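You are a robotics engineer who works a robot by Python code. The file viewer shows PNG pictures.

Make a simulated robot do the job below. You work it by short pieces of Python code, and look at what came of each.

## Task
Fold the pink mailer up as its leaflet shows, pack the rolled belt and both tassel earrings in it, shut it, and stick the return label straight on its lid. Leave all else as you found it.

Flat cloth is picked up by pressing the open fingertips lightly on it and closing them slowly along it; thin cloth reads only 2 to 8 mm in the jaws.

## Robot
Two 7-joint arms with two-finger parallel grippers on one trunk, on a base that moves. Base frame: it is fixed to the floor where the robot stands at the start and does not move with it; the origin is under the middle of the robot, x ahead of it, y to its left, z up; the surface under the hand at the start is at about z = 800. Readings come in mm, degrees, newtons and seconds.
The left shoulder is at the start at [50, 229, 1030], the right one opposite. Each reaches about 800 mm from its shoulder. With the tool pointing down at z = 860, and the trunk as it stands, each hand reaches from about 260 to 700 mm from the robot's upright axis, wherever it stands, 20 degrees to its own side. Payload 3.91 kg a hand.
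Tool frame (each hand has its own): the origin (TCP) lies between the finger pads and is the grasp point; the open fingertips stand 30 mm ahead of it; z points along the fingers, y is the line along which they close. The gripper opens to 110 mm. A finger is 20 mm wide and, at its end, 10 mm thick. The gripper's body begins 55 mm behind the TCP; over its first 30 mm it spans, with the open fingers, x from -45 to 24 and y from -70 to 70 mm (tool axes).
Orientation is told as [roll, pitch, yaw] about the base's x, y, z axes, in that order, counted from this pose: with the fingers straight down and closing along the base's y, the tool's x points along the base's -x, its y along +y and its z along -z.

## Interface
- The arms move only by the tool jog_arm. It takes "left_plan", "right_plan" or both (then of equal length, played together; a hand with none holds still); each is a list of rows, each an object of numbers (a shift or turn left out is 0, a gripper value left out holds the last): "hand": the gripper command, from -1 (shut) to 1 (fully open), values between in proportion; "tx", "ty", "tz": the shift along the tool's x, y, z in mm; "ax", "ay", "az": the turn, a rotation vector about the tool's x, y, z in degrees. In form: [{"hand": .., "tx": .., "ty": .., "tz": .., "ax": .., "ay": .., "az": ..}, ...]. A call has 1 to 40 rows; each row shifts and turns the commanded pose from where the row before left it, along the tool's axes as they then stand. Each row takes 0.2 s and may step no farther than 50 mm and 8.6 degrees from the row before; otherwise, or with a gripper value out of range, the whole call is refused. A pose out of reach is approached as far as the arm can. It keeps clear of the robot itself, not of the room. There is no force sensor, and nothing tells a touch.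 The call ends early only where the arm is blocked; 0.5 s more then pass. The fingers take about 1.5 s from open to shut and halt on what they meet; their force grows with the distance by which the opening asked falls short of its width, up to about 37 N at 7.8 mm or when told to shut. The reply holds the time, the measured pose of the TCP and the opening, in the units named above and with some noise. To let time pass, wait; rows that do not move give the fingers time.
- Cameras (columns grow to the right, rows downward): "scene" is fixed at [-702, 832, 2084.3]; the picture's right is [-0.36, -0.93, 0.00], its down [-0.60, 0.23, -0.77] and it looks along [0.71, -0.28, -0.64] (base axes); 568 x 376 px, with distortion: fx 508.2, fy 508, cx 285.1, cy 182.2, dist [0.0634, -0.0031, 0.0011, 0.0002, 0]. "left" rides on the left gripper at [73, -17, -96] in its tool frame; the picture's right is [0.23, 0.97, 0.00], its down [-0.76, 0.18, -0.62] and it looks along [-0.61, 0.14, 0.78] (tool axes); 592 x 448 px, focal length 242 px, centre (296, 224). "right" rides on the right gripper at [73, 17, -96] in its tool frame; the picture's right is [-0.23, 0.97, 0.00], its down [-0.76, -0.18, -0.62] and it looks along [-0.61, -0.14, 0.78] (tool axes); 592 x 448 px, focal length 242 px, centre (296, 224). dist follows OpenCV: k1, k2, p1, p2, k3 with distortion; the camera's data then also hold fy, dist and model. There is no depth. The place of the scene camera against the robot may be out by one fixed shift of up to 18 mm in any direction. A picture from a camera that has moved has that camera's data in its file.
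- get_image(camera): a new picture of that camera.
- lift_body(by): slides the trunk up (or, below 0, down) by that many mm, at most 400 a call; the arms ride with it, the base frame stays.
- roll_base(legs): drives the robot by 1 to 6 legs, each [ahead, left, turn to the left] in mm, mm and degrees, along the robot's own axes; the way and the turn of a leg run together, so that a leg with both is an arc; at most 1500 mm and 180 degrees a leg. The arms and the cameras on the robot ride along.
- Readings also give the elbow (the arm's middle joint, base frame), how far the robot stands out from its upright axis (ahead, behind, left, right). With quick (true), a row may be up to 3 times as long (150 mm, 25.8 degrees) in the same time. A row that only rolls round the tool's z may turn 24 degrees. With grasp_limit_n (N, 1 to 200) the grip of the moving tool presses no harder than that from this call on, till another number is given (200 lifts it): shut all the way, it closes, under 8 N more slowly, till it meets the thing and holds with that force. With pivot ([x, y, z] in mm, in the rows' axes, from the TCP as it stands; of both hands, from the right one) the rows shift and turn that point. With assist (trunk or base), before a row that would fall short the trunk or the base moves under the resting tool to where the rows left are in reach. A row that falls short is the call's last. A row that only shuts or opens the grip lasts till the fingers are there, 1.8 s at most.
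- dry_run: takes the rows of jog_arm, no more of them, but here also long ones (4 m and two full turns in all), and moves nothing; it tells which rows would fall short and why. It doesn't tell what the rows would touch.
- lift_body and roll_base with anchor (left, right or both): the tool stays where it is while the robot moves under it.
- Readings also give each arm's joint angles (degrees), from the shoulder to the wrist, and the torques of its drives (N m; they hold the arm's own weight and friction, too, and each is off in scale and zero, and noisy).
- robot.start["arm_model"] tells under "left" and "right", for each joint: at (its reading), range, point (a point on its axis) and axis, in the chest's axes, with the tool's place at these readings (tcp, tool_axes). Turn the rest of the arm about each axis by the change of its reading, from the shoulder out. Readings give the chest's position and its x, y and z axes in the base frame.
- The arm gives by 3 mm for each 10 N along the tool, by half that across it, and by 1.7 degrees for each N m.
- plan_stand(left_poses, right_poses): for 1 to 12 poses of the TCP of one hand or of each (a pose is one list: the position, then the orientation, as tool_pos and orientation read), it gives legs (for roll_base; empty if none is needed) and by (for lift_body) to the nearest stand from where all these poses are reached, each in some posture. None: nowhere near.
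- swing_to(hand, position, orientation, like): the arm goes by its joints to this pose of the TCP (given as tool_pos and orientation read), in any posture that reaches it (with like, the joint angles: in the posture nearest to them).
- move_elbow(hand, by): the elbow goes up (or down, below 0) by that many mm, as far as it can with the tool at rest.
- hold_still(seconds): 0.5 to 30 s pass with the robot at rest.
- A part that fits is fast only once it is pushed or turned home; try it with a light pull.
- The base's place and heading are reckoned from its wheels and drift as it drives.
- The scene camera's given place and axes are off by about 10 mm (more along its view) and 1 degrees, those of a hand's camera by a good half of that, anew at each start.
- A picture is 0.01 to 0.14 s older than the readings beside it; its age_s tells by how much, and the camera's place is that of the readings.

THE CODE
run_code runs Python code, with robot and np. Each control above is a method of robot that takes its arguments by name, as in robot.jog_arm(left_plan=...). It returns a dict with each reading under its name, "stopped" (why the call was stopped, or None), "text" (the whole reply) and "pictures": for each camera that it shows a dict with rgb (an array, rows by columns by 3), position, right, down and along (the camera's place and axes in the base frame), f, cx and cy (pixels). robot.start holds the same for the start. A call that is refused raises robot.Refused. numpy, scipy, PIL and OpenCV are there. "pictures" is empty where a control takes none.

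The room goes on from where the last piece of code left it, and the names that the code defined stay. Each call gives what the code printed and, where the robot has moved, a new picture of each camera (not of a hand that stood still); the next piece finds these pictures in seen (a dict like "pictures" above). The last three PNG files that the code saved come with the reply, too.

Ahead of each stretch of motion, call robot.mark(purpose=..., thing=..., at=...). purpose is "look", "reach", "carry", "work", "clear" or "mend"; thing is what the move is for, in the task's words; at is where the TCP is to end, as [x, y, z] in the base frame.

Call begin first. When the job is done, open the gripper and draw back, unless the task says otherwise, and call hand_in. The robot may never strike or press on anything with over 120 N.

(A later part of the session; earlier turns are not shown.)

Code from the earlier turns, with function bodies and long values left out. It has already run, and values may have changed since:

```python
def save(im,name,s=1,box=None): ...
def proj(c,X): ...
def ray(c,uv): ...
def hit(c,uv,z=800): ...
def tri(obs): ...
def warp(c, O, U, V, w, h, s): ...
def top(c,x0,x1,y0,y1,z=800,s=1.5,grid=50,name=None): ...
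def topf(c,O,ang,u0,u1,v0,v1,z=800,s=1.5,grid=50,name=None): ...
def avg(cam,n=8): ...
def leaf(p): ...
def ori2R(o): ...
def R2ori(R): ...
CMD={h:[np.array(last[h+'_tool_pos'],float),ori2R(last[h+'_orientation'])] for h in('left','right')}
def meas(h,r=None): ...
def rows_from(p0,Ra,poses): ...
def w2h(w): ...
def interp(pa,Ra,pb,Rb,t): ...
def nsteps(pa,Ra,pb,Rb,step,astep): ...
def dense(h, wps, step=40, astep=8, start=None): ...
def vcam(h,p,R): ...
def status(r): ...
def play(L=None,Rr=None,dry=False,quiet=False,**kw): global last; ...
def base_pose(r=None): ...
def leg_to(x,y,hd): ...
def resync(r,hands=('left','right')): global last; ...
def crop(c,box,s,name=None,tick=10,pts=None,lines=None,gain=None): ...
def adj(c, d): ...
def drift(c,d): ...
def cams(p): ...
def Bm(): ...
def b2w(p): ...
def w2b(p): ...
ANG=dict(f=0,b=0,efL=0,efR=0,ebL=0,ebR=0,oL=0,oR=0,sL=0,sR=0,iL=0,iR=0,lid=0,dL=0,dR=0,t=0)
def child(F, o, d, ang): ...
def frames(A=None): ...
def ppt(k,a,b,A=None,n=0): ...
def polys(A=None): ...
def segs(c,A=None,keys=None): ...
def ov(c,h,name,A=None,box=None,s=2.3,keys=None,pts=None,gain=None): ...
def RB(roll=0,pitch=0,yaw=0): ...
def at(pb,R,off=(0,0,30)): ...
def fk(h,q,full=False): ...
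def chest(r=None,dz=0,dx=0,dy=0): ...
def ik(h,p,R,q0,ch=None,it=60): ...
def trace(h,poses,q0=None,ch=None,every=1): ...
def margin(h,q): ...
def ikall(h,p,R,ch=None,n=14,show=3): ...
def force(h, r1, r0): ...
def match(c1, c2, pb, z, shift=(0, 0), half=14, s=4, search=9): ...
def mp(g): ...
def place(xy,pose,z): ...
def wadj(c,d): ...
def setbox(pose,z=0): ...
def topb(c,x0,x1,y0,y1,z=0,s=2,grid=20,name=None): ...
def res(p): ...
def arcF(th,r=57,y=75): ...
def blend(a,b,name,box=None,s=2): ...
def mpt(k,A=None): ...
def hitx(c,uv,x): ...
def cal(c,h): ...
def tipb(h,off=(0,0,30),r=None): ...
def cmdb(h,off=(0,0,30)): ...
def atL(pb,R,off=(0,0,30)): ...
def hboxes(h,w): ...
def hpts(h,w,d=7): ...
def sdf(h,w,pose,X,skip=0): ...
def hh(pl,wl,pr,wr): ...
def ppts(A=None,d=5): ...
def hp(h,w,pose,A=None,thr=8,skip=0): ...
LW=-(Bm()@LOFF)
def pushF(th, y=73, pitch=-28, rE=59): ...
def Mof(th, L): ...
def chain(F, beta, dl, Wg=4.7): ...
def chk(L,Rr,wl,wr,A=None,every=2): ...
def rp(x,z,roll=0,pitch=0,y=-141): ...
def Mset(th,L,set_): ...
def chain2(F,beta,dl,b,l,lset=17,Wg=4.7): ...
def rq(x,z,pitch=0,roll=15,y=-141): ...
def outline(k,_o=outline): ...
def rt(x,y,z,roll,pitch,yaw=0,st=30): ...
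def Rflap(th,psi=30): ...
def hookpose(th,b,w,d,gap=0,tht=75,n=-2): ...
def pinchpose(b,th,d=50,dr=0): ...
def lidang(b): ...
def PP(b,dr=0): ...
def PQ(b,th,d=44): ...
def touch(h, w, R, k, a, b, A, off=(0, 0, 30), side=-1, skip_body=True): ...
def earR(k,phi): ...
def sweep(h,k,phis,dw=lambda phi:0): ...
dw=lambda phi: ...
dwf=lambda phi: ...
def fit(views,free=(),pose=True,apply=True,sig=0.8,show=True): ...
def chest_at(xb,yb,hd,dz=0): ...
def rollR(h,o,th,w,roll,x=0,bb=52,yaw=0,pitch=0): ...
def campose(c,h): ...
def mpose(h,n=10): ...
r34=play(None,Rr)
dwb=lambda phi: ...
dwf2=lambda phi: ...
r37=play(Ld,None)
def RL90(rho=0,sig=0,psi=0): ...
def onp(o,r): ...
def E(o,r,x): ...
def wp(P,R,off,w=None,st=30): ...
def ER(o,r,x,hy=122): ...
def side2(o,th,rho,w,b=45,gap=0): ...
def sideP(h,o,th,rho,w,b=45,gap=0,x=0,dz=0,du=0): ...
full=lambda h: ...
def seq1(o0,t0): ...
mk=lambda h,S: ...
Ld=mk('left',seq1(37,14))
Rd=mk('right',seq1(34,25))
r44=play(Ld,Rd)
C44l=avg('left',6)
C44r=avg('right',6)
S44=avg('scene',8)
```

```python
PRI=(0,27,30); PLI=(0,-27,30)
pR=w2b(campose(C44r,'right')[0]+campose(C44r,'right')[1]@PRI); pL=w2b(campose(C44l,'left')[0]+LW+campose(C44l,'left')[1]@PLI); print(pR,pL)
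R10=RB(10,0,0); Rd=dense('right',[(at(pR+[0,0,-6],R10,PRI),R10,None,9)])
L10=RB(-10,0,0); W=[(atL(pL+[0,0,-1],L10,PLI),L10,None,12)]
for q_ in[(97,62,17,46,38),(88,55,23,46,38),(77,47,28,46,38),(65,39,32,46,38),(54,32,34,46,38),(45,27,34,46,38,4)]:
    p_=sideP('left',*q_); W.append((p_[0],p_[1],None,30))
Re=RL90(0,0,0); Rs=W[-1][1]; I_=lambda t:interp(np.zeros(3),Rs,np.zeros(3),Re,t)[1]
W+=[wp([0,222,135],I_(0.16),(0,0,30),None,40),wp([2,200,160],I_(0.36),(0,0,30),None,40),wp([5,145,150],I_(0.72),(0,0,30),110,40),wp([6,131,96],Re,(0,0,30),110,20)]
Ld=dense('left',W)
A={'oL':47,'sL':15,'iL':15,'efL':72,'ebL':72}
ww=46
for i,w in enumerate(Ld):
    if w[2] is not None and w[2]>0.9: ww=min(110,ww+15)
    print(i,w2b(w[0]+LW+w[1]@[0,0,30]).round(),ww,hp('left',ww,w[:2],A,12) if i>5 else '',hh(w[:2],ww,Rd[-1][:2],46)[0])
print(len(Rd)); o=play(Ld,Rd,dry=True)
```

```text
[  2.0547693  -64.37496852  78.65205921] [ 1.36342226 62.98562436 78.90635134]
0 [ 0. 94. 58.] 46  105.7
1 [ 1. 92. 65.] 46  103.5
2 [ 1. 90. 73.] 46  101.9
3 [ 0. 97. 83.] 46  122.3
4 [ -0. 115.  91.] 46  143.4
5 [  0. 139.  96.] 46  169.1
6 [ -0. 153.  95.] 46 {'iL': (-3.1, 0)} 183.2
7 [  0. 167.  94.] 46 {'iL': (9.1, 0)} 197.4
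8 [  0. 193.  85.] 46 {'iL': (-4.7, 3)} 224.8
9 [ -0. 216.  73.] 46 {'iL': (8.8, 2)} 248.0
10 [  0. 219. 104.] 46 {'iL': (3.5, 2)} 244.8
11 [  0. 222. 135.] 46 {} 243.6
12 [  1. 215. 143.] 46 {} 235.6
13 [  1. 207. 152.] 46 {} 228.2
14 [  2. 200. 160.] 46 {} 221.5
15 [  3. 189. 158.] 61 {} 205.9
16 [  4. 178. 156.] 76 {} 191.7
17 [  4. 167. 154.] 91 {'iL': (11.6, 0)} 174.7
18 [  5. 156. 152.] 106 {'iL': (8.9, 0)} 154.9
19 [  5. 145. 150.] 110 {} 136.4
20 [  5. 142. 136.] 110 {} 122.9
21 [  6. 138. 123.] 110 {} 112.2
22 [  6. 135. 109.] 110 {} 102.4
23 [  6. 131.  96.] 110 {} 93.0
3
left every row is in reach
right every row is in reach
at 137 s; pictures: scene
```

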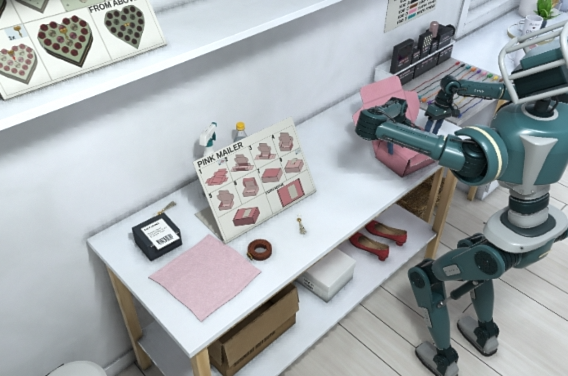

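```python
W=W[:-4]+[wp([0,236,125],I_(0.14),(0,0,30),None,40),wp([2,212,168],I_(0.35),(0,0,30),None,40),wp([5,145,160],I_(0.72),(0,0,30),110,40),wp([6,131,96],Re,(0,0,30),110,22)]
Ld=dense('left',W)
robot.mark(purpose='mend',thing='left ears, to hold the front and back walls upright',at=Ld[-1][0].tolist())
r45=play(Ld,Rd)
C45l=avg('left',8); C45r=avg('right',6); S45=avg('scene',8); ANG.update(A)
print(campose(C45l,'left')[0]-CMD['left'][0],campose(C45r,'right')[0]-CMD['right'][0],force('right',r45,r34))
ov(C45l,'left','l.png'); ov(C45r,'right','r.png'); crop(S45,(330,60,480,190),7,'s.png')
```

```text
left pos [ 629.8 -144.4  931.3] ori [0.2, 0.1, 102.1] w 109.9 | err [1.2 1.  3.7] [-0.1  0.2  0. ] q [105, 36, -115, 103, 99, -72, 154]
right pos [ 672.7 -368.   905.5] ori [10.3, -0.3, 12.3] w 45.7 | err [-0.2  2.8  4.6] [ 0.4 -0.2  0.2] q [67, 30, -70, 99, -104, 91, -118]
t 142.3 stopped None chest [210.9, -375.5, 1152.4]
[-1.17818172  0.74762863  2.50780744] [-0.92976249  0.62798621  5.67861188] (array([ 0.1, -2.4, -3.4]), array([-0.95,  1.4 , -1.81, -0.64, -0.53,  0.49,  0.01]))
at 142 s; pictures: scene, right, left, l.png, r.png, s.png
```

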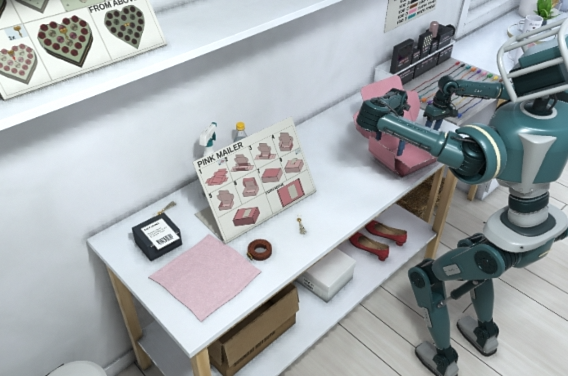

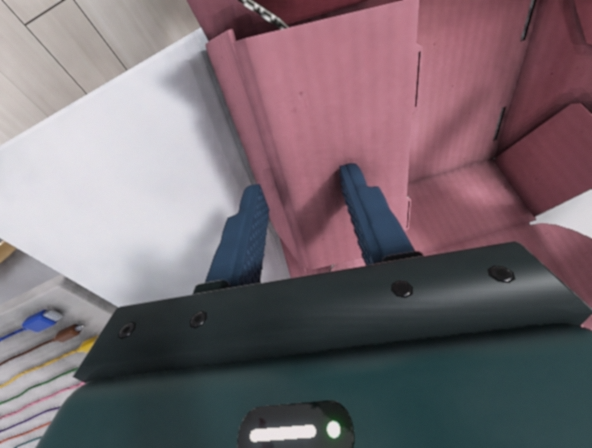

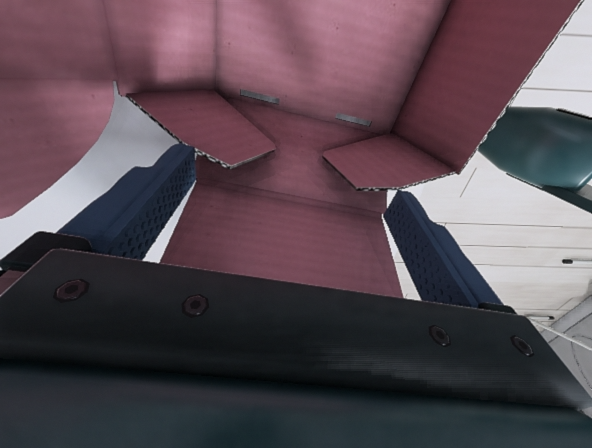

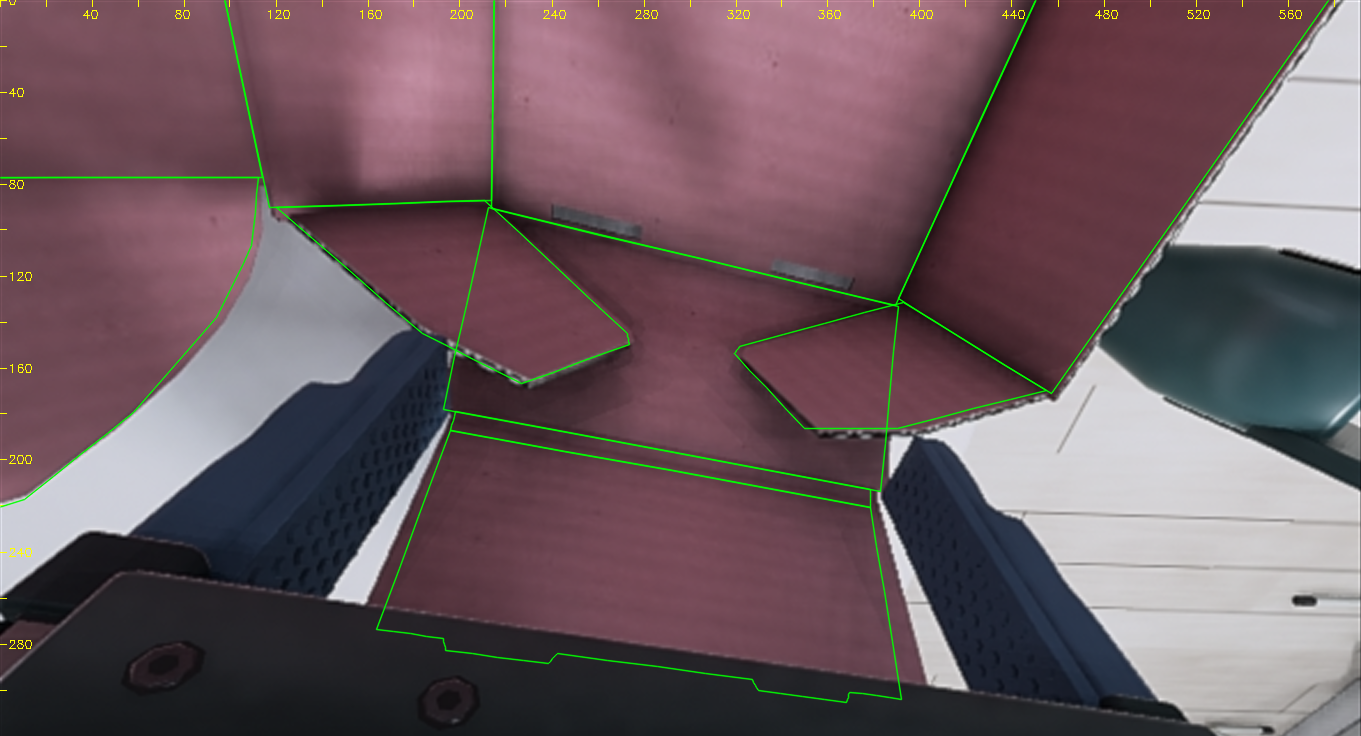

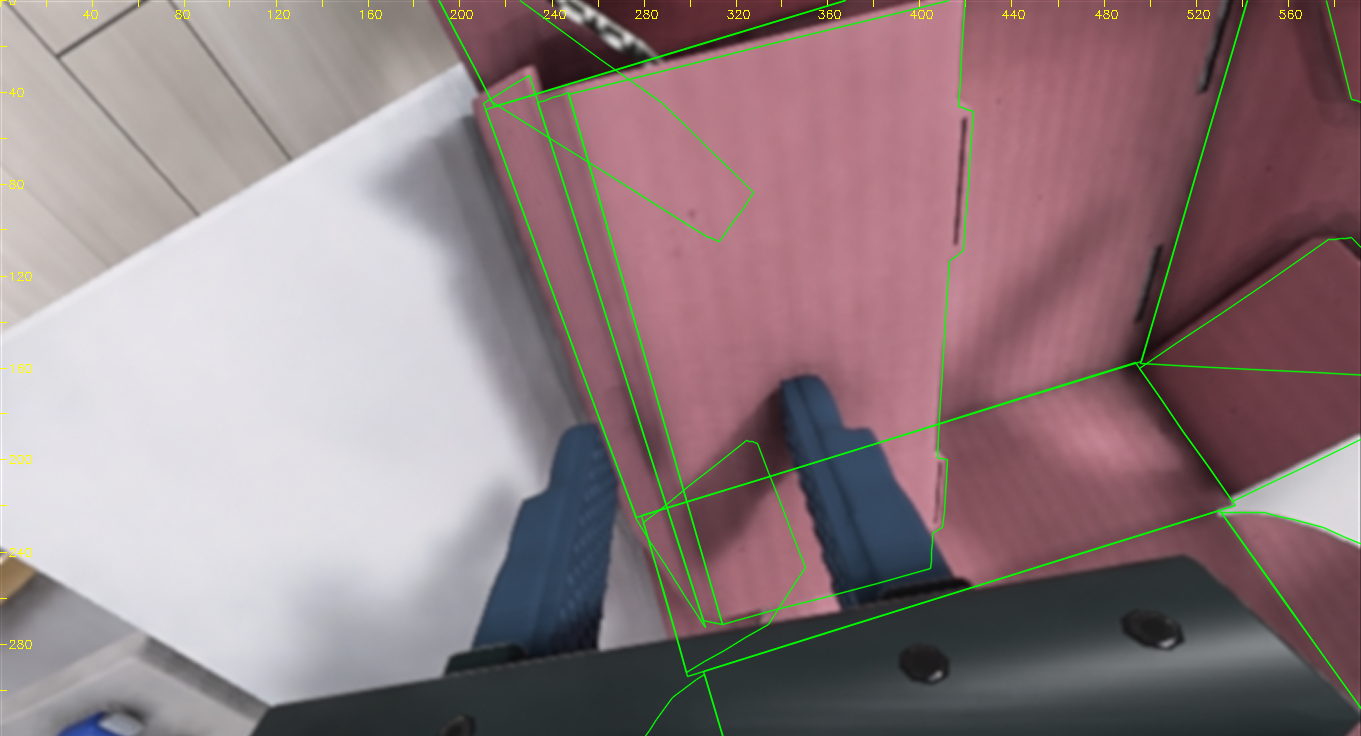

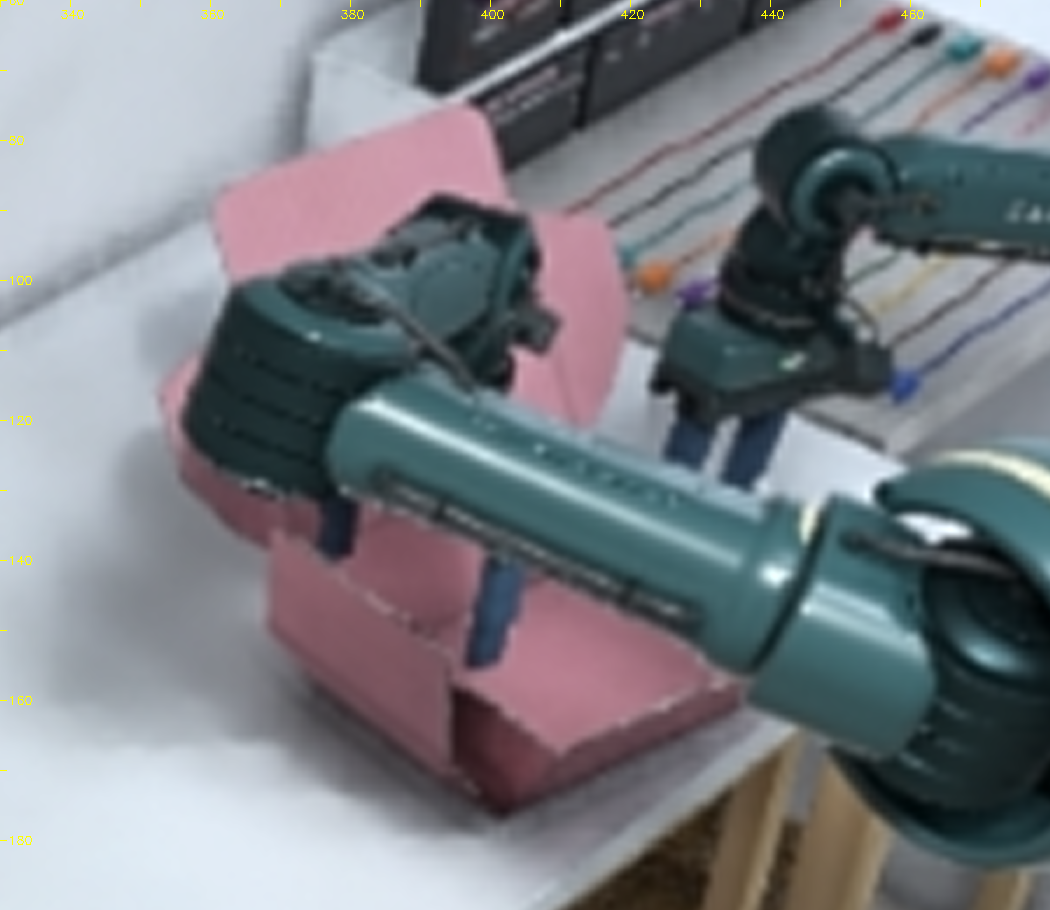

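```python
pf=fit([(C45l,'left',{('ebL',54.2,72,-1):(229,167),('ebL',7,72,0):(274,150),('efL',54.2,72,-1):(356,189),('efL',7,72,0):(321,154),('f',115.7,72,-1):(459,173),('b',115.7,71.7,0):(119,94),'sLB2':(240,92.5),'sLB1':(279,101),'sLF2':(336,115.5),'sLF1':(370,123.5),('line',('iL',-72.5,0),('iL',-69.6,69.7)):[(402,297)],('line',('iL',72.5,0),('iL',69.6,69.7)):[(160,262)],('oL',-76.7,73):(383,214),('line',('f',115.7,72,-1),('f',11,72,-1)):[(581,2)]})],free=('oL','iL','b','f','ebL','efL'),apply=True)
for k in('efL','ebL'): print(k,[ppt(k,a,b,n=-1).round(1).tolist() for a,b in[(66,49),(54.2,72),(7,72)]])
p,R=campose(C45l,'left'); print([w2b(p+LW+R@np.array([0,y,30])).round(1) for y in(55,-55)], ppt('iL',0,70))
crop(C45l,(100,70,480,230),3.5,'l.png',gain=1.5)
```

```text
pose [-0.4  2.3 -0.1] +- [1.3 1.2 0.2] {'oL': '49.4+-1.1', 'iL': '21.8+-2.2', 'b': '57.7+-0.5', 'f': '65.0+-0.4', 'ebL': '73.9+-0.6', 'efL': '74.7+-0.5'} cam [[0.0, -0.0, 0.8]]
res [ 0.  -0.   0.7 -0.8  0.8  1.  -0.8 -0.3 -0.6  0.3  0.5  0.2  0.7  0.4  0.2  0.1 -1.2 -0.7 -0.  -1.  -0.8 -0.6 -0.2  0.2  0.3  0.2  0.7 -0.5 -0.   0.  -0.
  0.   0.1  0.  -0.1  0.   0. ]
efL [[-60.7, 129.6, 79.7], [-35.6, 135.7, 78.4], [-15.7, 135.7, 35.6]]
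ebL [[71.1, 130.3, 80.8], [46.1, 136.6, 82.6], [20.9, 136.6, 42.7]]
[array([-49.8, 129.8,  98.7]), array([ 60.2, 129.6,  98.3])] [  0.         173.66150851 131.64718893]
at 142 s; pictures: l.png
```

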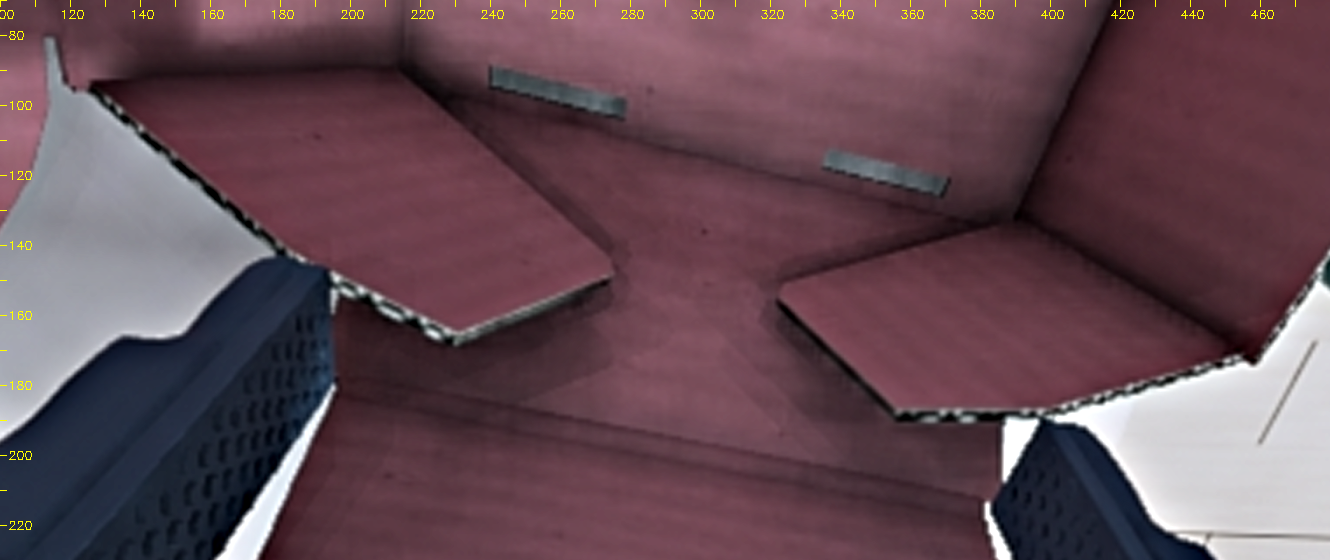

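```python
def drag(k):
    f=65+26.5*k; b=57.7+33.8*k; ph=np.interp(k,[0,.25,.5,.75,1],[74.5,84,91,95,96]); A={'f':f,'b':b,'efL':ph,'ebL':ph}
    F=ppt('efL',63.4,54,A,-1); B=ppt('ebL',60.9,59,A,-1)
    xf=F[0]+np.interp(k,[0,1],[4.6,6.8]); xb=B[0]-np.interp(k,[0,.3,1],[1.5,4.5,6.8])
    return (xf+xb)/2,xb-xf-2.0*k,(F[1]+B[1])/2,F[2],B[2]
Ks=np.r_[0,np.linspace(0.06,1,10)]
D_=[drag(k) for k in Ks]
for k,d in zip(Ks,D_): print('%.2f'%k,np.round(d,1))
def Lpose(d,press=2.5): return atL([d[0]+1,d[2]-0.7,min(d[3],d[4])-3.3-press],Re)
Ld=[(atL([D_[0][0]+1,D_[0][2]-0.7,83],Re),Re,None),(Lpose(D_[0]),Re,None),(Lpose(D_[0]),Re,None),(Lpose(D_[0]),Re,None)]
for i in range(1,len(D_)): Ld.append((Lpose(D_[i],2.5+1.5*(i==len(D_)-1)),Re,w2h(min(110,D_[i-1][1]))))
Ld.append((Ld[-1][0],Re,w2h(D_[-1][1])))
q_=(89,68,30,46,40); print(side2(*q_)); pr=sideP('right',*q_)
Rd=[(CMD['right'][0],CMD['right'][1],None)]*2+dense('right',[(pr[0],pr[1],None,10)],astep=6)
print(len(Ld),len(Rd),hh(Ld[-1][:2],20,Rd[-1][:2],46)); trace('left',Ld,every=5); o=play(Ld,Rd,dry=True)
```

```text
0.00 [  4.  109.3 131.8  79.3  81.7]
0.06 [  3.4 102.3 129.6  79.   81.4]
0.16 [  2.4  90.5 125.8  78.1  80.5]
0.27 [  1.4  79.4 122.1  76.8  79.1]
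0.37 [  0.6  69.4 119.2  75.3  77.2]
0.48 [  0.   60.2 116.3  73.5  74.9]
0.58 [ -0.6  51.4 114.4  71.5  72.3]
0.69 [ -1.1  42.9 112.8  69.3  69.4]
0.79 [ -1.6  34.8 111.6  67.   66.3]
0.90 [ -2.   26.9 111.2  64.6  62.9]
1.00 [ -2.5  19.4 110.8  62.   59.3]
(array([15.67357865, 81.53715435]), 46, array([35.59216293, 93.03715435]), array([-4.24500564, 70.03715435]))
15 6 (108.8, 1)
0 [  92   39 -102  103   90  -80  155] err 0.0 elbow [-136.  393.  356.]
5 [ 86  38 -96 103  85 -83 156] err 0.0 elbow [-135.  391.  330.]
10 [ 83  37 -93 102  83 -84 158] err 0.0 elbow [-131.  383.  316.]
14 [ 80  36 -91 102  80 -85 158] err 0.0 elbow [-133.  381.  301.]
left every row is in reach
right every row is in reach
at 142 s; pictures: scene
```

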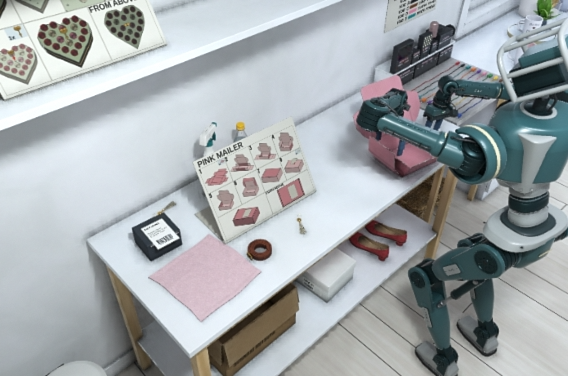

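```python
robot.mark(purpose='work',thing='draw the front and back walls upright by the left ears',at=Ld[-1][0].tolist())
r46=play(Ld,Rd)
C46l=avg('left',6); C46r=avg('right',6); S46=avg('scene',8)
ANG.update(f=90,b=90,efL=95,ebL=95,efR=90,ebR=90,oR=89,sR=34,iR=34)
print(campose(C46l,'left')[0]-CMD['left'][0],campose(C46r,'right')[0]-CMD['right'][0],force('left',r46,r45))
ov(C46l,'left','l.png'); ov(C46r,'right','r.png'); crop(S46,(330,60,480,190),7,'s.png')
```

```text
left pos [ 629.5 -164.8  893.7] ori [-0.9, 0.5, 101.8] w 19.8 | err [ 4.6  0.5 10.1] [-0.3 -1.  -0.3] q [100, 33, -116, 102, 94, -68, 158]
right pos [ 673.4 -391.8  911.2] ori [30.1, 0.0, 12.0] w 45.5 | err [-1.3 -0.1  2.3] [ 0.1  0.  -0. ] q [58, 41, -61, 102, -94, 77, -129]
t 145.7 stopped None chest [210.9, -376.0, 1152.5]
[ 4.4501547   0.97535076 10.18968609] [-1.68231888  0.09038761  2.34012956] (array([ -5.4,   0.9, -15.5]), array([-7.71, -0.44, -5.74,  2.33,  1.18, -0.38, -0.02]))
at 146 s; pictures: scene, right, left, l.png, r.png, s.png
```

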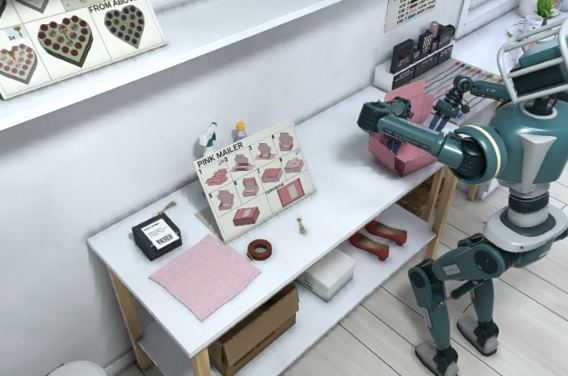

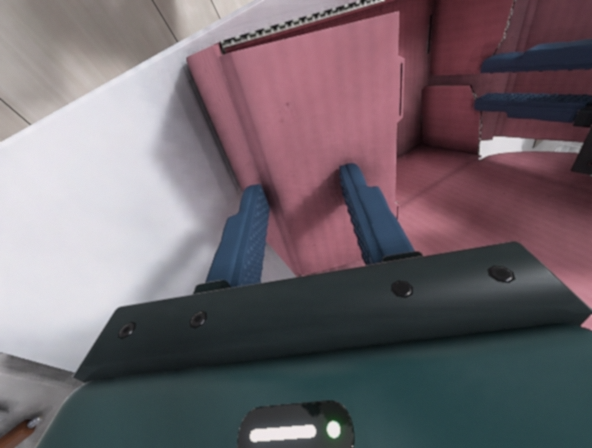

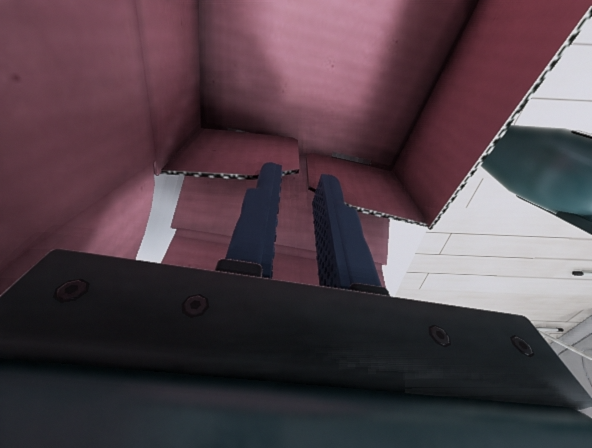

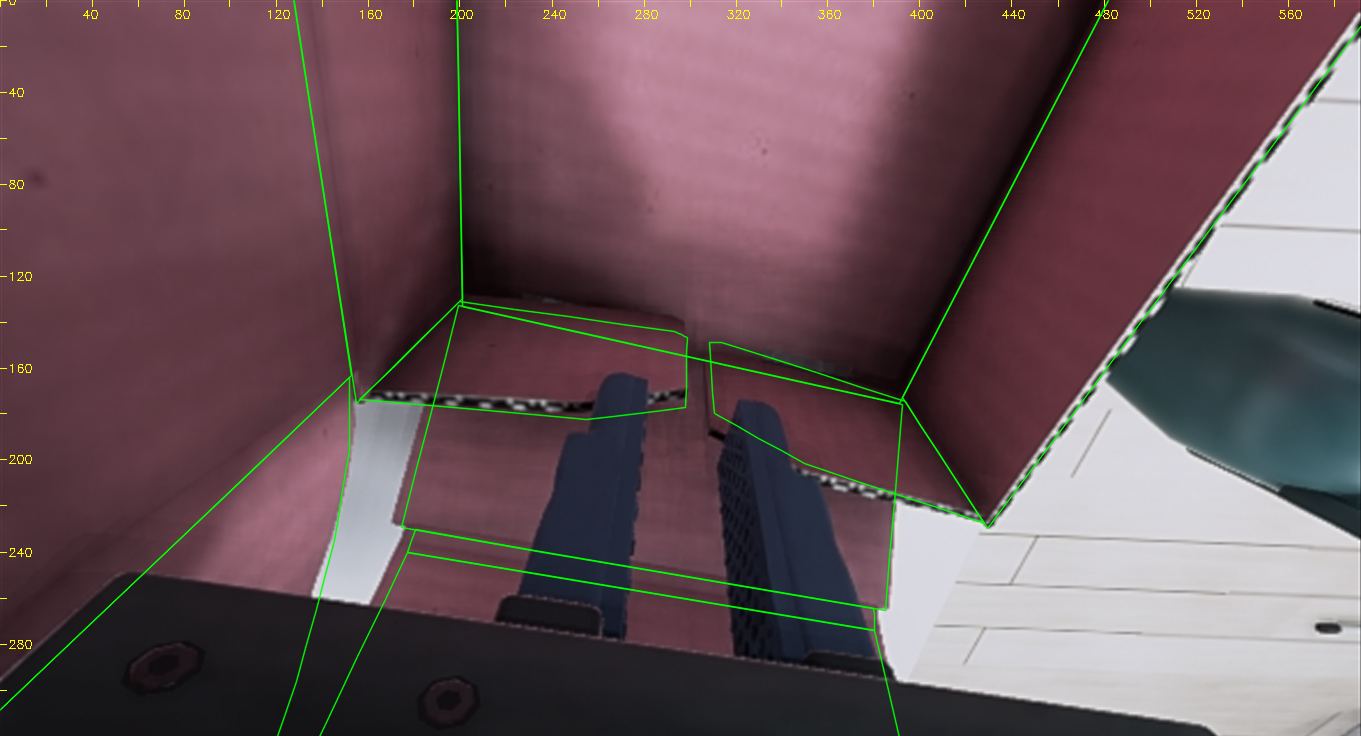

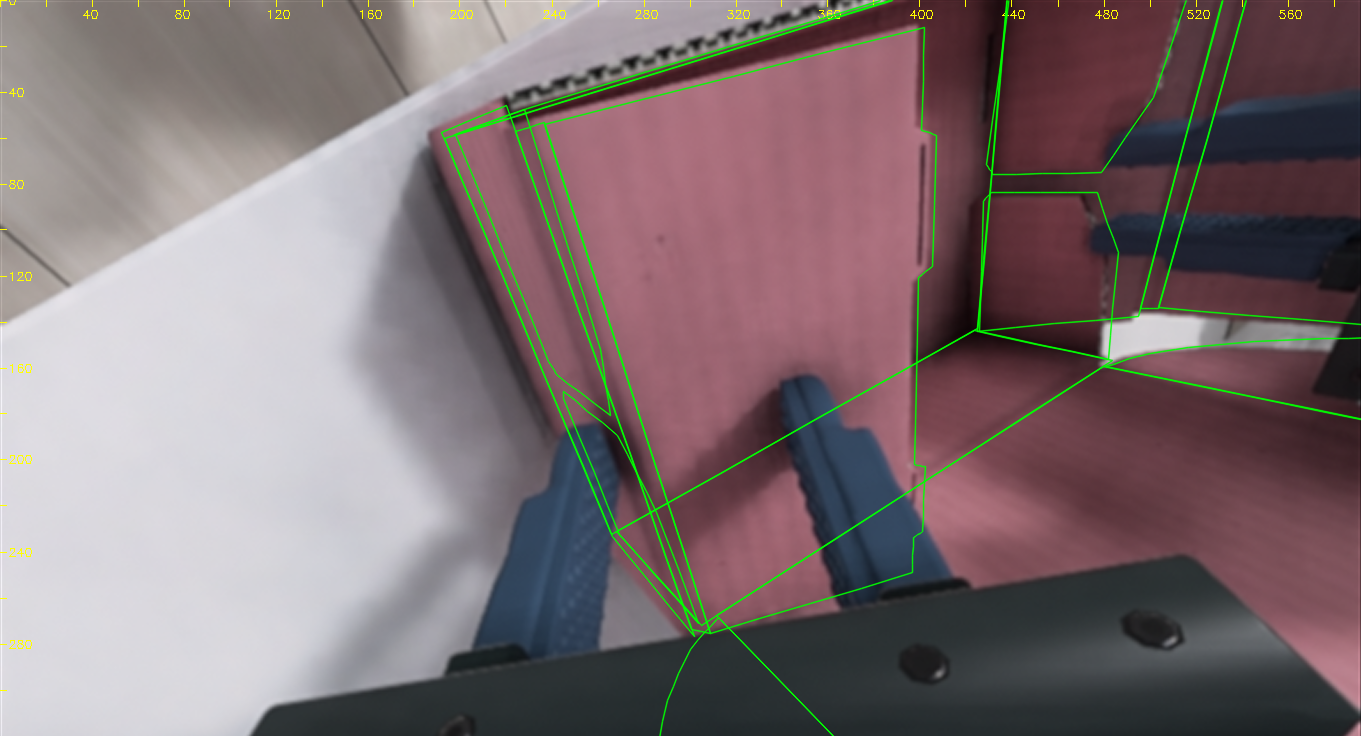

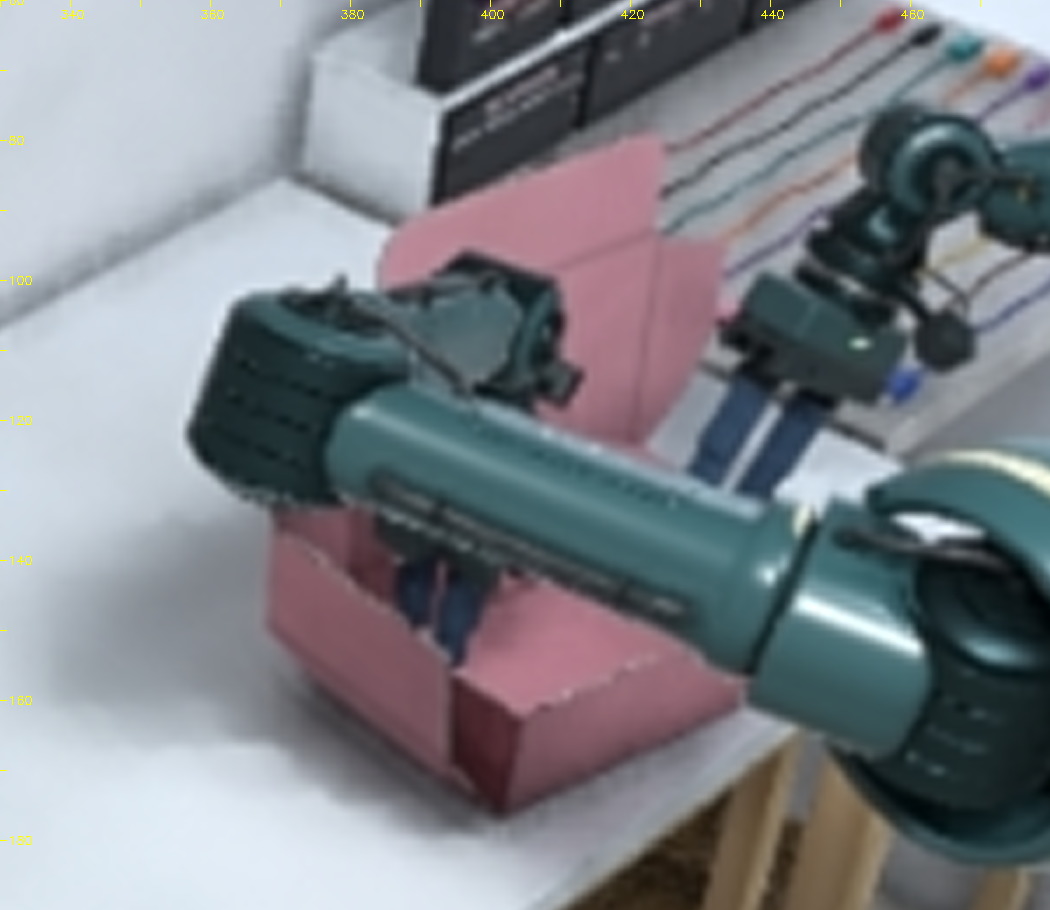

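```python
pf=fit([(C46l,'left',{('ebL',54.2,72,-1):(298,171),('efL',54.2,72,-1):(308,189),('f',115.7,72,-1):(431,229),('b',115.7,71.7,-1):(155,175),'bBL':(201,131),('oL',-76.7,73):(385,265),('oL',76.7,73):(171,228),('line',('f',115.7,72,-1),('f',11,72,-1)):[(590,9),(520,108)],('line',('f',115.7,0),('f',0,0)):[(480,2),(420,118)],('line',('b',115.7,0),('b',0,0)):[(198,2),(200,100)]}),
(C46r,'right',{('oR',-76.7,0,-2):(187,58),('oR',-76.7,73,-1):(218,42),('iR',-26,69.7,-2):(398,119),('iR',26,69.7,-2):(396,203),('iR',-69.6,69.7,-2):(399,12),('line',('f',-115.7,72,-1),('f',-11,72,-1)):[(224,43),(380,0)],('b',115.7,71.7,0):(479,157)})],free=('oL','b','f','ebL','efL','oR','iR'),apply=True)
print(tipb('right',(0,23,30)),tipb('right',(0,-23,30)),cmdb('right',(0,23,30)))
crop(C46r,(170,0,420,200),5,'r.png',gain=1.5)
```

```text
pose [ 0.  -0.6 -0.3] +- [0.9 1.1 0.2] {'oL': '51.6+-1.0', 'b': '91.0+-0.5', 'f': '89.8+-0.3', 'ebL': '98.1+-0.6', 'efL': '90.5+-0.7', 'oR': '90.3+-0.5', 'iR': '33.0+-1.6'} cam [[0.2, -0.5, 0.6], [-0.2, 0.5, 2.6]]
res [ 0.2 -0.4  0.5  1.7  0.1 -2.  -0.3 -2.   0.8 -0.9 -1.8 -0.4  1.1  0.1 -0.2  0.9 -1.2 -2.8 -0.7 -0.2  0.4 -0.5 -0.  -0.2  0.4  2.2 -0.2  0.  -0.2  3.5 -0.5
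  0.7 -0.2 -2.4  1.2 -0.3 -0.2  1.4  1.  -0.9  0.  -0.  -0.   0.   0.  -0.   0.1 -0.1  0.  -0. ]
[ -0.75758835 -83.4940804   93.39461385] [  -0.5339755  -123.29041752   70.32511994] [  0.47414938 -83.68079754  91.03715435]
at 146 s; pictures: r.png
```

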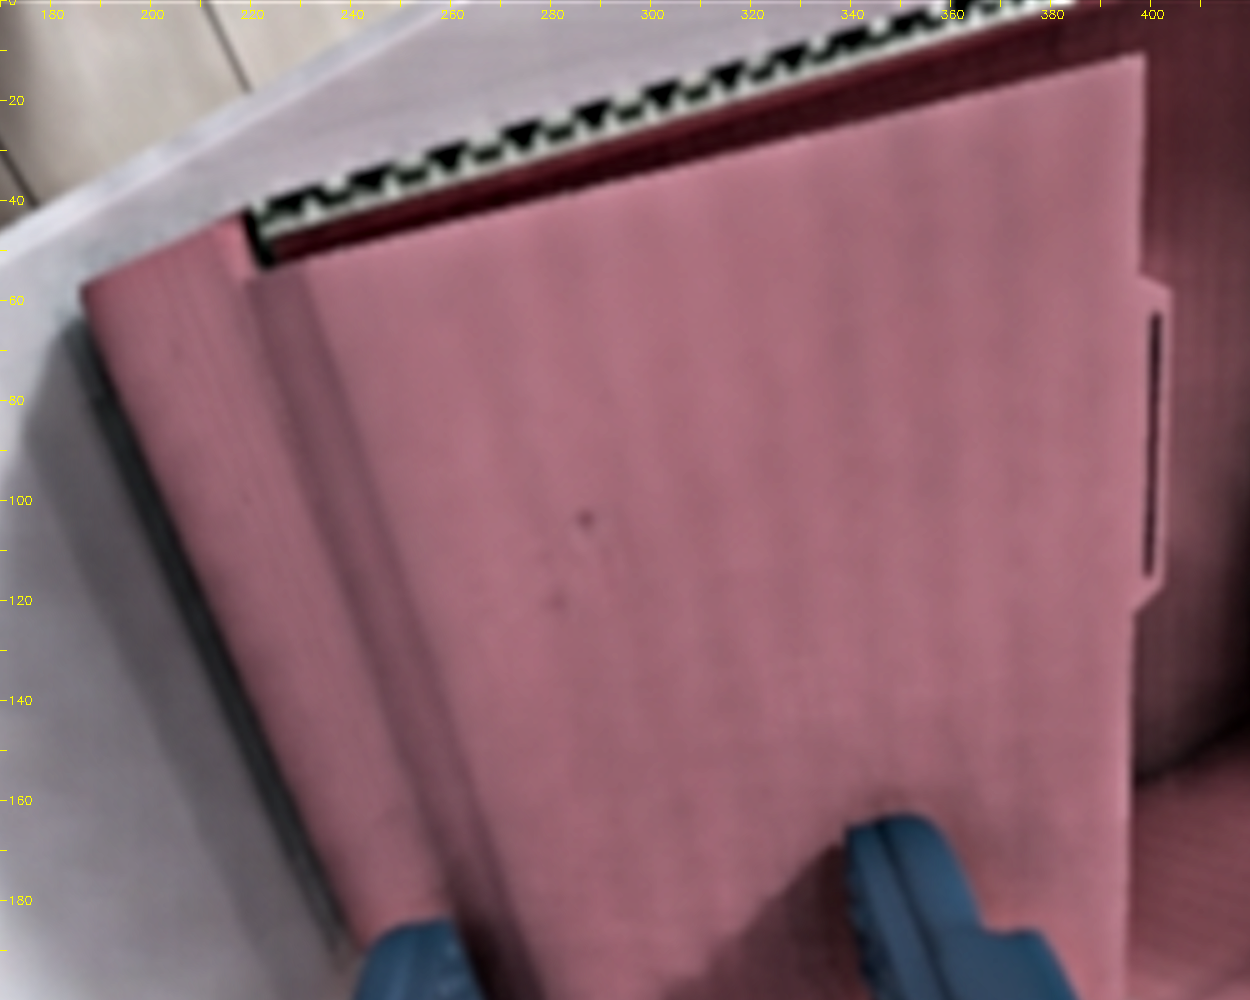

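```python
def mkd(h,S,w0=None):
    P_=[sideP(h,*q_) for q_ in S]; out=[]; wprev=w0
    for p_ in P_:
        out.append((p_[0],p_[1],w2h(wprev) if wprev is not None and wprev>p_[2] else w2h(p_[2]))); wprev=p_[2]
    return out,wprev
S1_=[(90,80,25,46,41),(90,92,19,None,41),(90,104,14,None,42),(90,116,10,None,43),(90,127,7,None,44)]
print([round(side2(*q_)[1],1) for q_ in S1_])
Rd=[(*sideP('right',*q_)[:2],None) for q_ in S1_]
robot.mark(purpose='work',thing='roll the right inner wall over and down',at=Rd[-1][0].tolist())
r47=play(None,Rd)
C47r=avg('right',6); C47l=avg('left',4)
ANG.update(sR=63,iR=63)
print(campose(C47r,'right')[0]-CMD['right'][0],force('right',r47,r34))
ov(C47r,'right','r.png'); ov(C47l,'left','l.png')
```

```text
[46, np.float64(46.6), np.float64(46.5), np.float64(44.9), np.float64(42.2)]
left pos [ 629.2 -164.3  893.7] ori [-1.2, 0.4, 102.0] w 19.8 | err [ 4.3  1.  10.1] [-0.1 -1.3 -0.1] q [100, 33, -116, 102, 94, -68, 158]
right pos [ 671.2 -376.5  884.1] ori [7.2, -0.4, 11.8] w 45.2 | err [0.3 0.7 5.1] [ 0.3 -0.4  0.1] q [66, 30, -73, 99, -107, 90, -117]
t 147.1 stopped None chest [210.7, -375.8, 1152.4]
[ 0.14221039 -1.4707568   4.35737346] (array([-3.1, -1.8, -1.6]), array([-1.47,  0.8 , -1.6 ,  0.68,  0.03,  0.32,  0.  ]))
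at 147 s; pictures: scene, right, r.png, l.png
```

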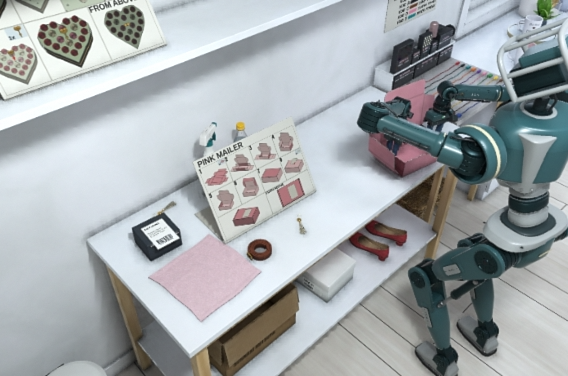

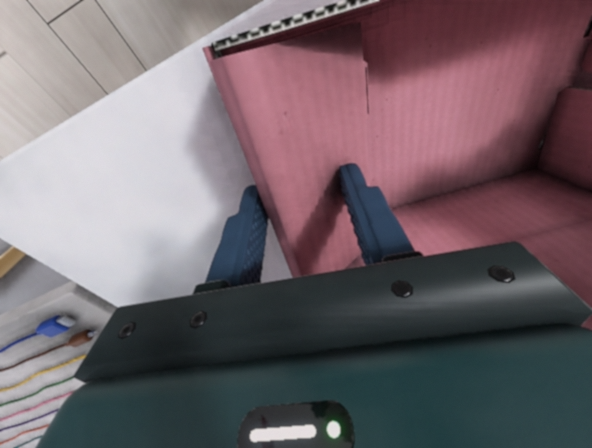

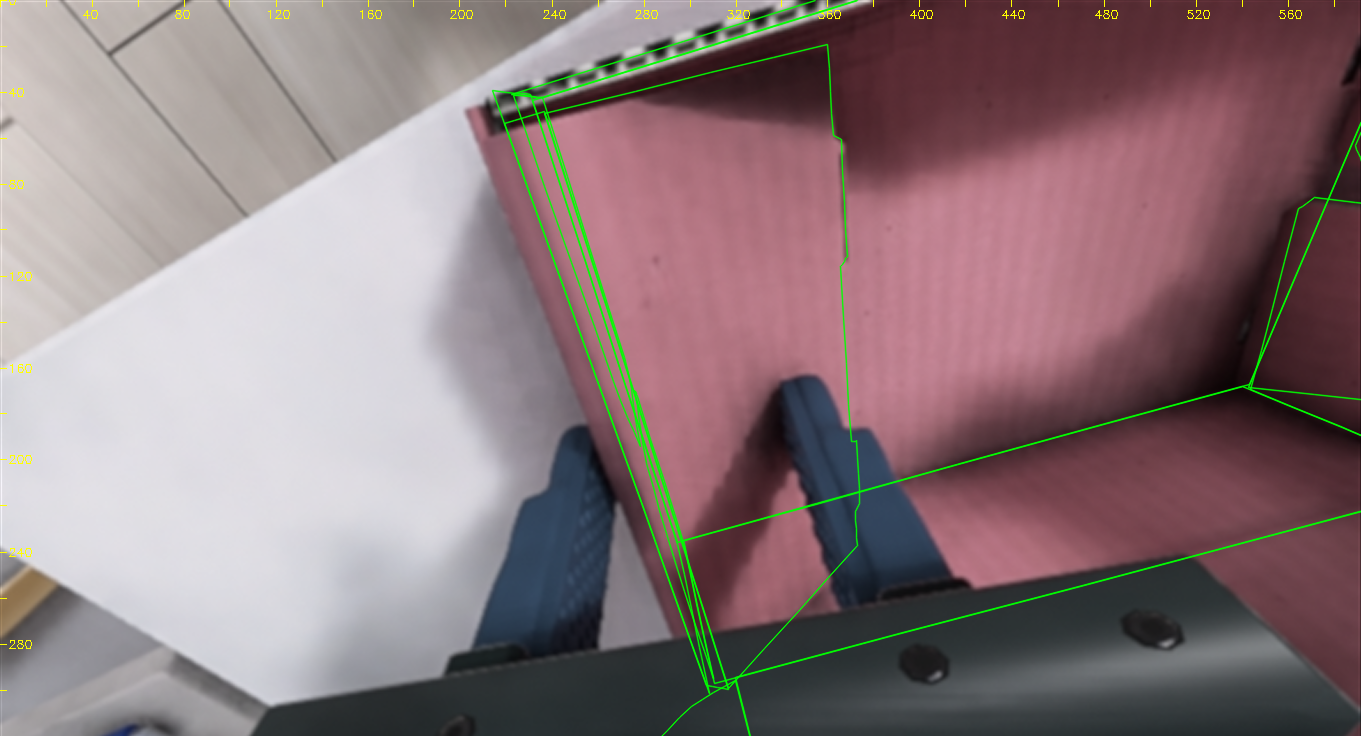

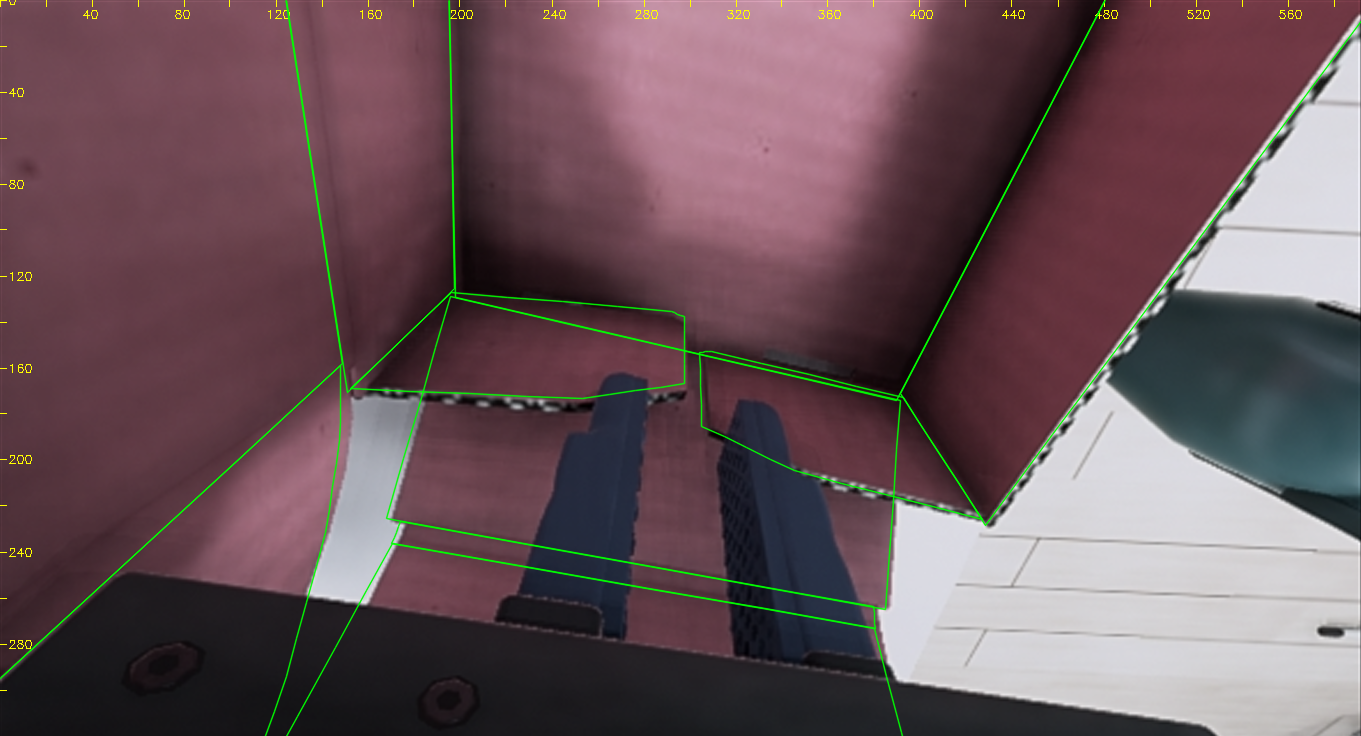

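```python
S2q=[(90,139,4,None,45),(90,150,2,None,46),(90,161,0,None,47),(90,171,0,None,49),(90,178,0,None,51),(90,180,0,None,54)]
Rd,wl=mkd('right',S2q,45.5)
pz=Rd[-1][0]; Rz=Rd[-1][1]
Rd+=[(pz+[0,0,-3],Rz,w2h(5)),(pz+[0,0,-6],Rz,-1.0),(pz+[0,0,-10],Rz,-1.0),(pz+[0,0,-13],Rz,-1.0)]
for w in Rd: print(w2b(w[0]+w[1]@[0,0,30]).round(1),round((w[2]+1)*55,1))
robot.mark(purpose='work',thing='press the right inner wall home',at=Rd[-1][0].tolist())
r48=play(None,Rd,grasp_limit_n=18); print(r48['text'])
C48r=avg('right',6); C48l=avg('left',4)
ANG.update(sR=90,iR=90)
print(campose(C48r,'right')[0]-CMD['right'][0],force('right',r48,r34))
ov(C48r,'right','r.png'); crop(C48r,(180,0,400,280),4,'r2.png',gain=1.5)
```

```text
[   0.  -102.2   38.5] 45.5
[  -0.  -105.1   32. ] 37.5
[  -0.  -108.7   26.5] 31.7
[  -0.  -112.4   21. ] 24.4
[   0.  -115.4   17.3] 16.9
[   0.  -116.4   14. ] 10.9
[   0.  -116.4   11. ] 5.0
[   0.  -116.4    8. ] 0.0
[   0.  -116.4    4. ] 0.0
[   0.  -116.4    1. ] 0.0
left pos [ 629.1 -164.9  893.7] ori [-1.2, 0.3, 102.0] w 19.6 | err [ 4.2  0.4 10.1] [-0.  -1.2 -0.1] q [100, 33, -116, 102, 94, -68, 158]
right pos [ 673.7 -390.4  844.4] ori [-0.2, -0.2, 11.8] w 8.9 | err [ 0.2 -0.8 10. ] [-0.2 -0.2  0.1] q [64, 29, -78, 96, -112, 91, -117]
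t 149.6 stopped None chest [208.9, -376.8, 1151.2]
time_s: 149.6
left_tool_pos: [629.1, -164.9, 893.7]
left_orientation: [-1.2, 0.3, 102.0]
left_gripper_width: 19.6
left_joint angles: [100.2, 32.7, -115.8, 102.2, 93.5, -67.7, 158.5]
left_joint torques: [5.01, -1.77, 1.65, 1.76, 1.4, -0.28, -0.02]
left_elbow: [453.9, 55.5, 1188.4]
right_tool_pos: [673.7, -390.4, 844.4]
right_orientation: [-0.2, -0.2, 11.8]
right_gripper_width: 8.9
right_joint angles: [64.5, 28.8, -78.1, 95.5, -112.3, 91.3, -117.0]
right_joint torques: [7.16, -1.25, 0.77, 1.02, -0.13, -1.68, 0.09]
right_elbow: [576.3, -676.7, 1035.3]
right joints allow a turn about the tool's z of: [310.0, -60.0]
trunk travel left (down, up): [-370.0, 133.0]
robot x, y, heading: [210.2, -375.8, 10.5]
stands out: [505.0, 295.0, 450.0, 426.0]
chest position: [208.9, -376.8, 1151.2]
chest axes: [[0.9831, 0.1833, 0.0022], [-0.1833, 0.9831, 0.0005], [-0.0021, -0.0009, 1.0]]
[ 0.95301233 -2.68650524  9.49642017] (array([  0.6,   4.5, -15.9]), array([-5.83, -1.29, -4.85, -0.4 , -0.2 , -1.19,  0.07]))
at 150 s; pictures: scene, right, r.png, r2.png
```

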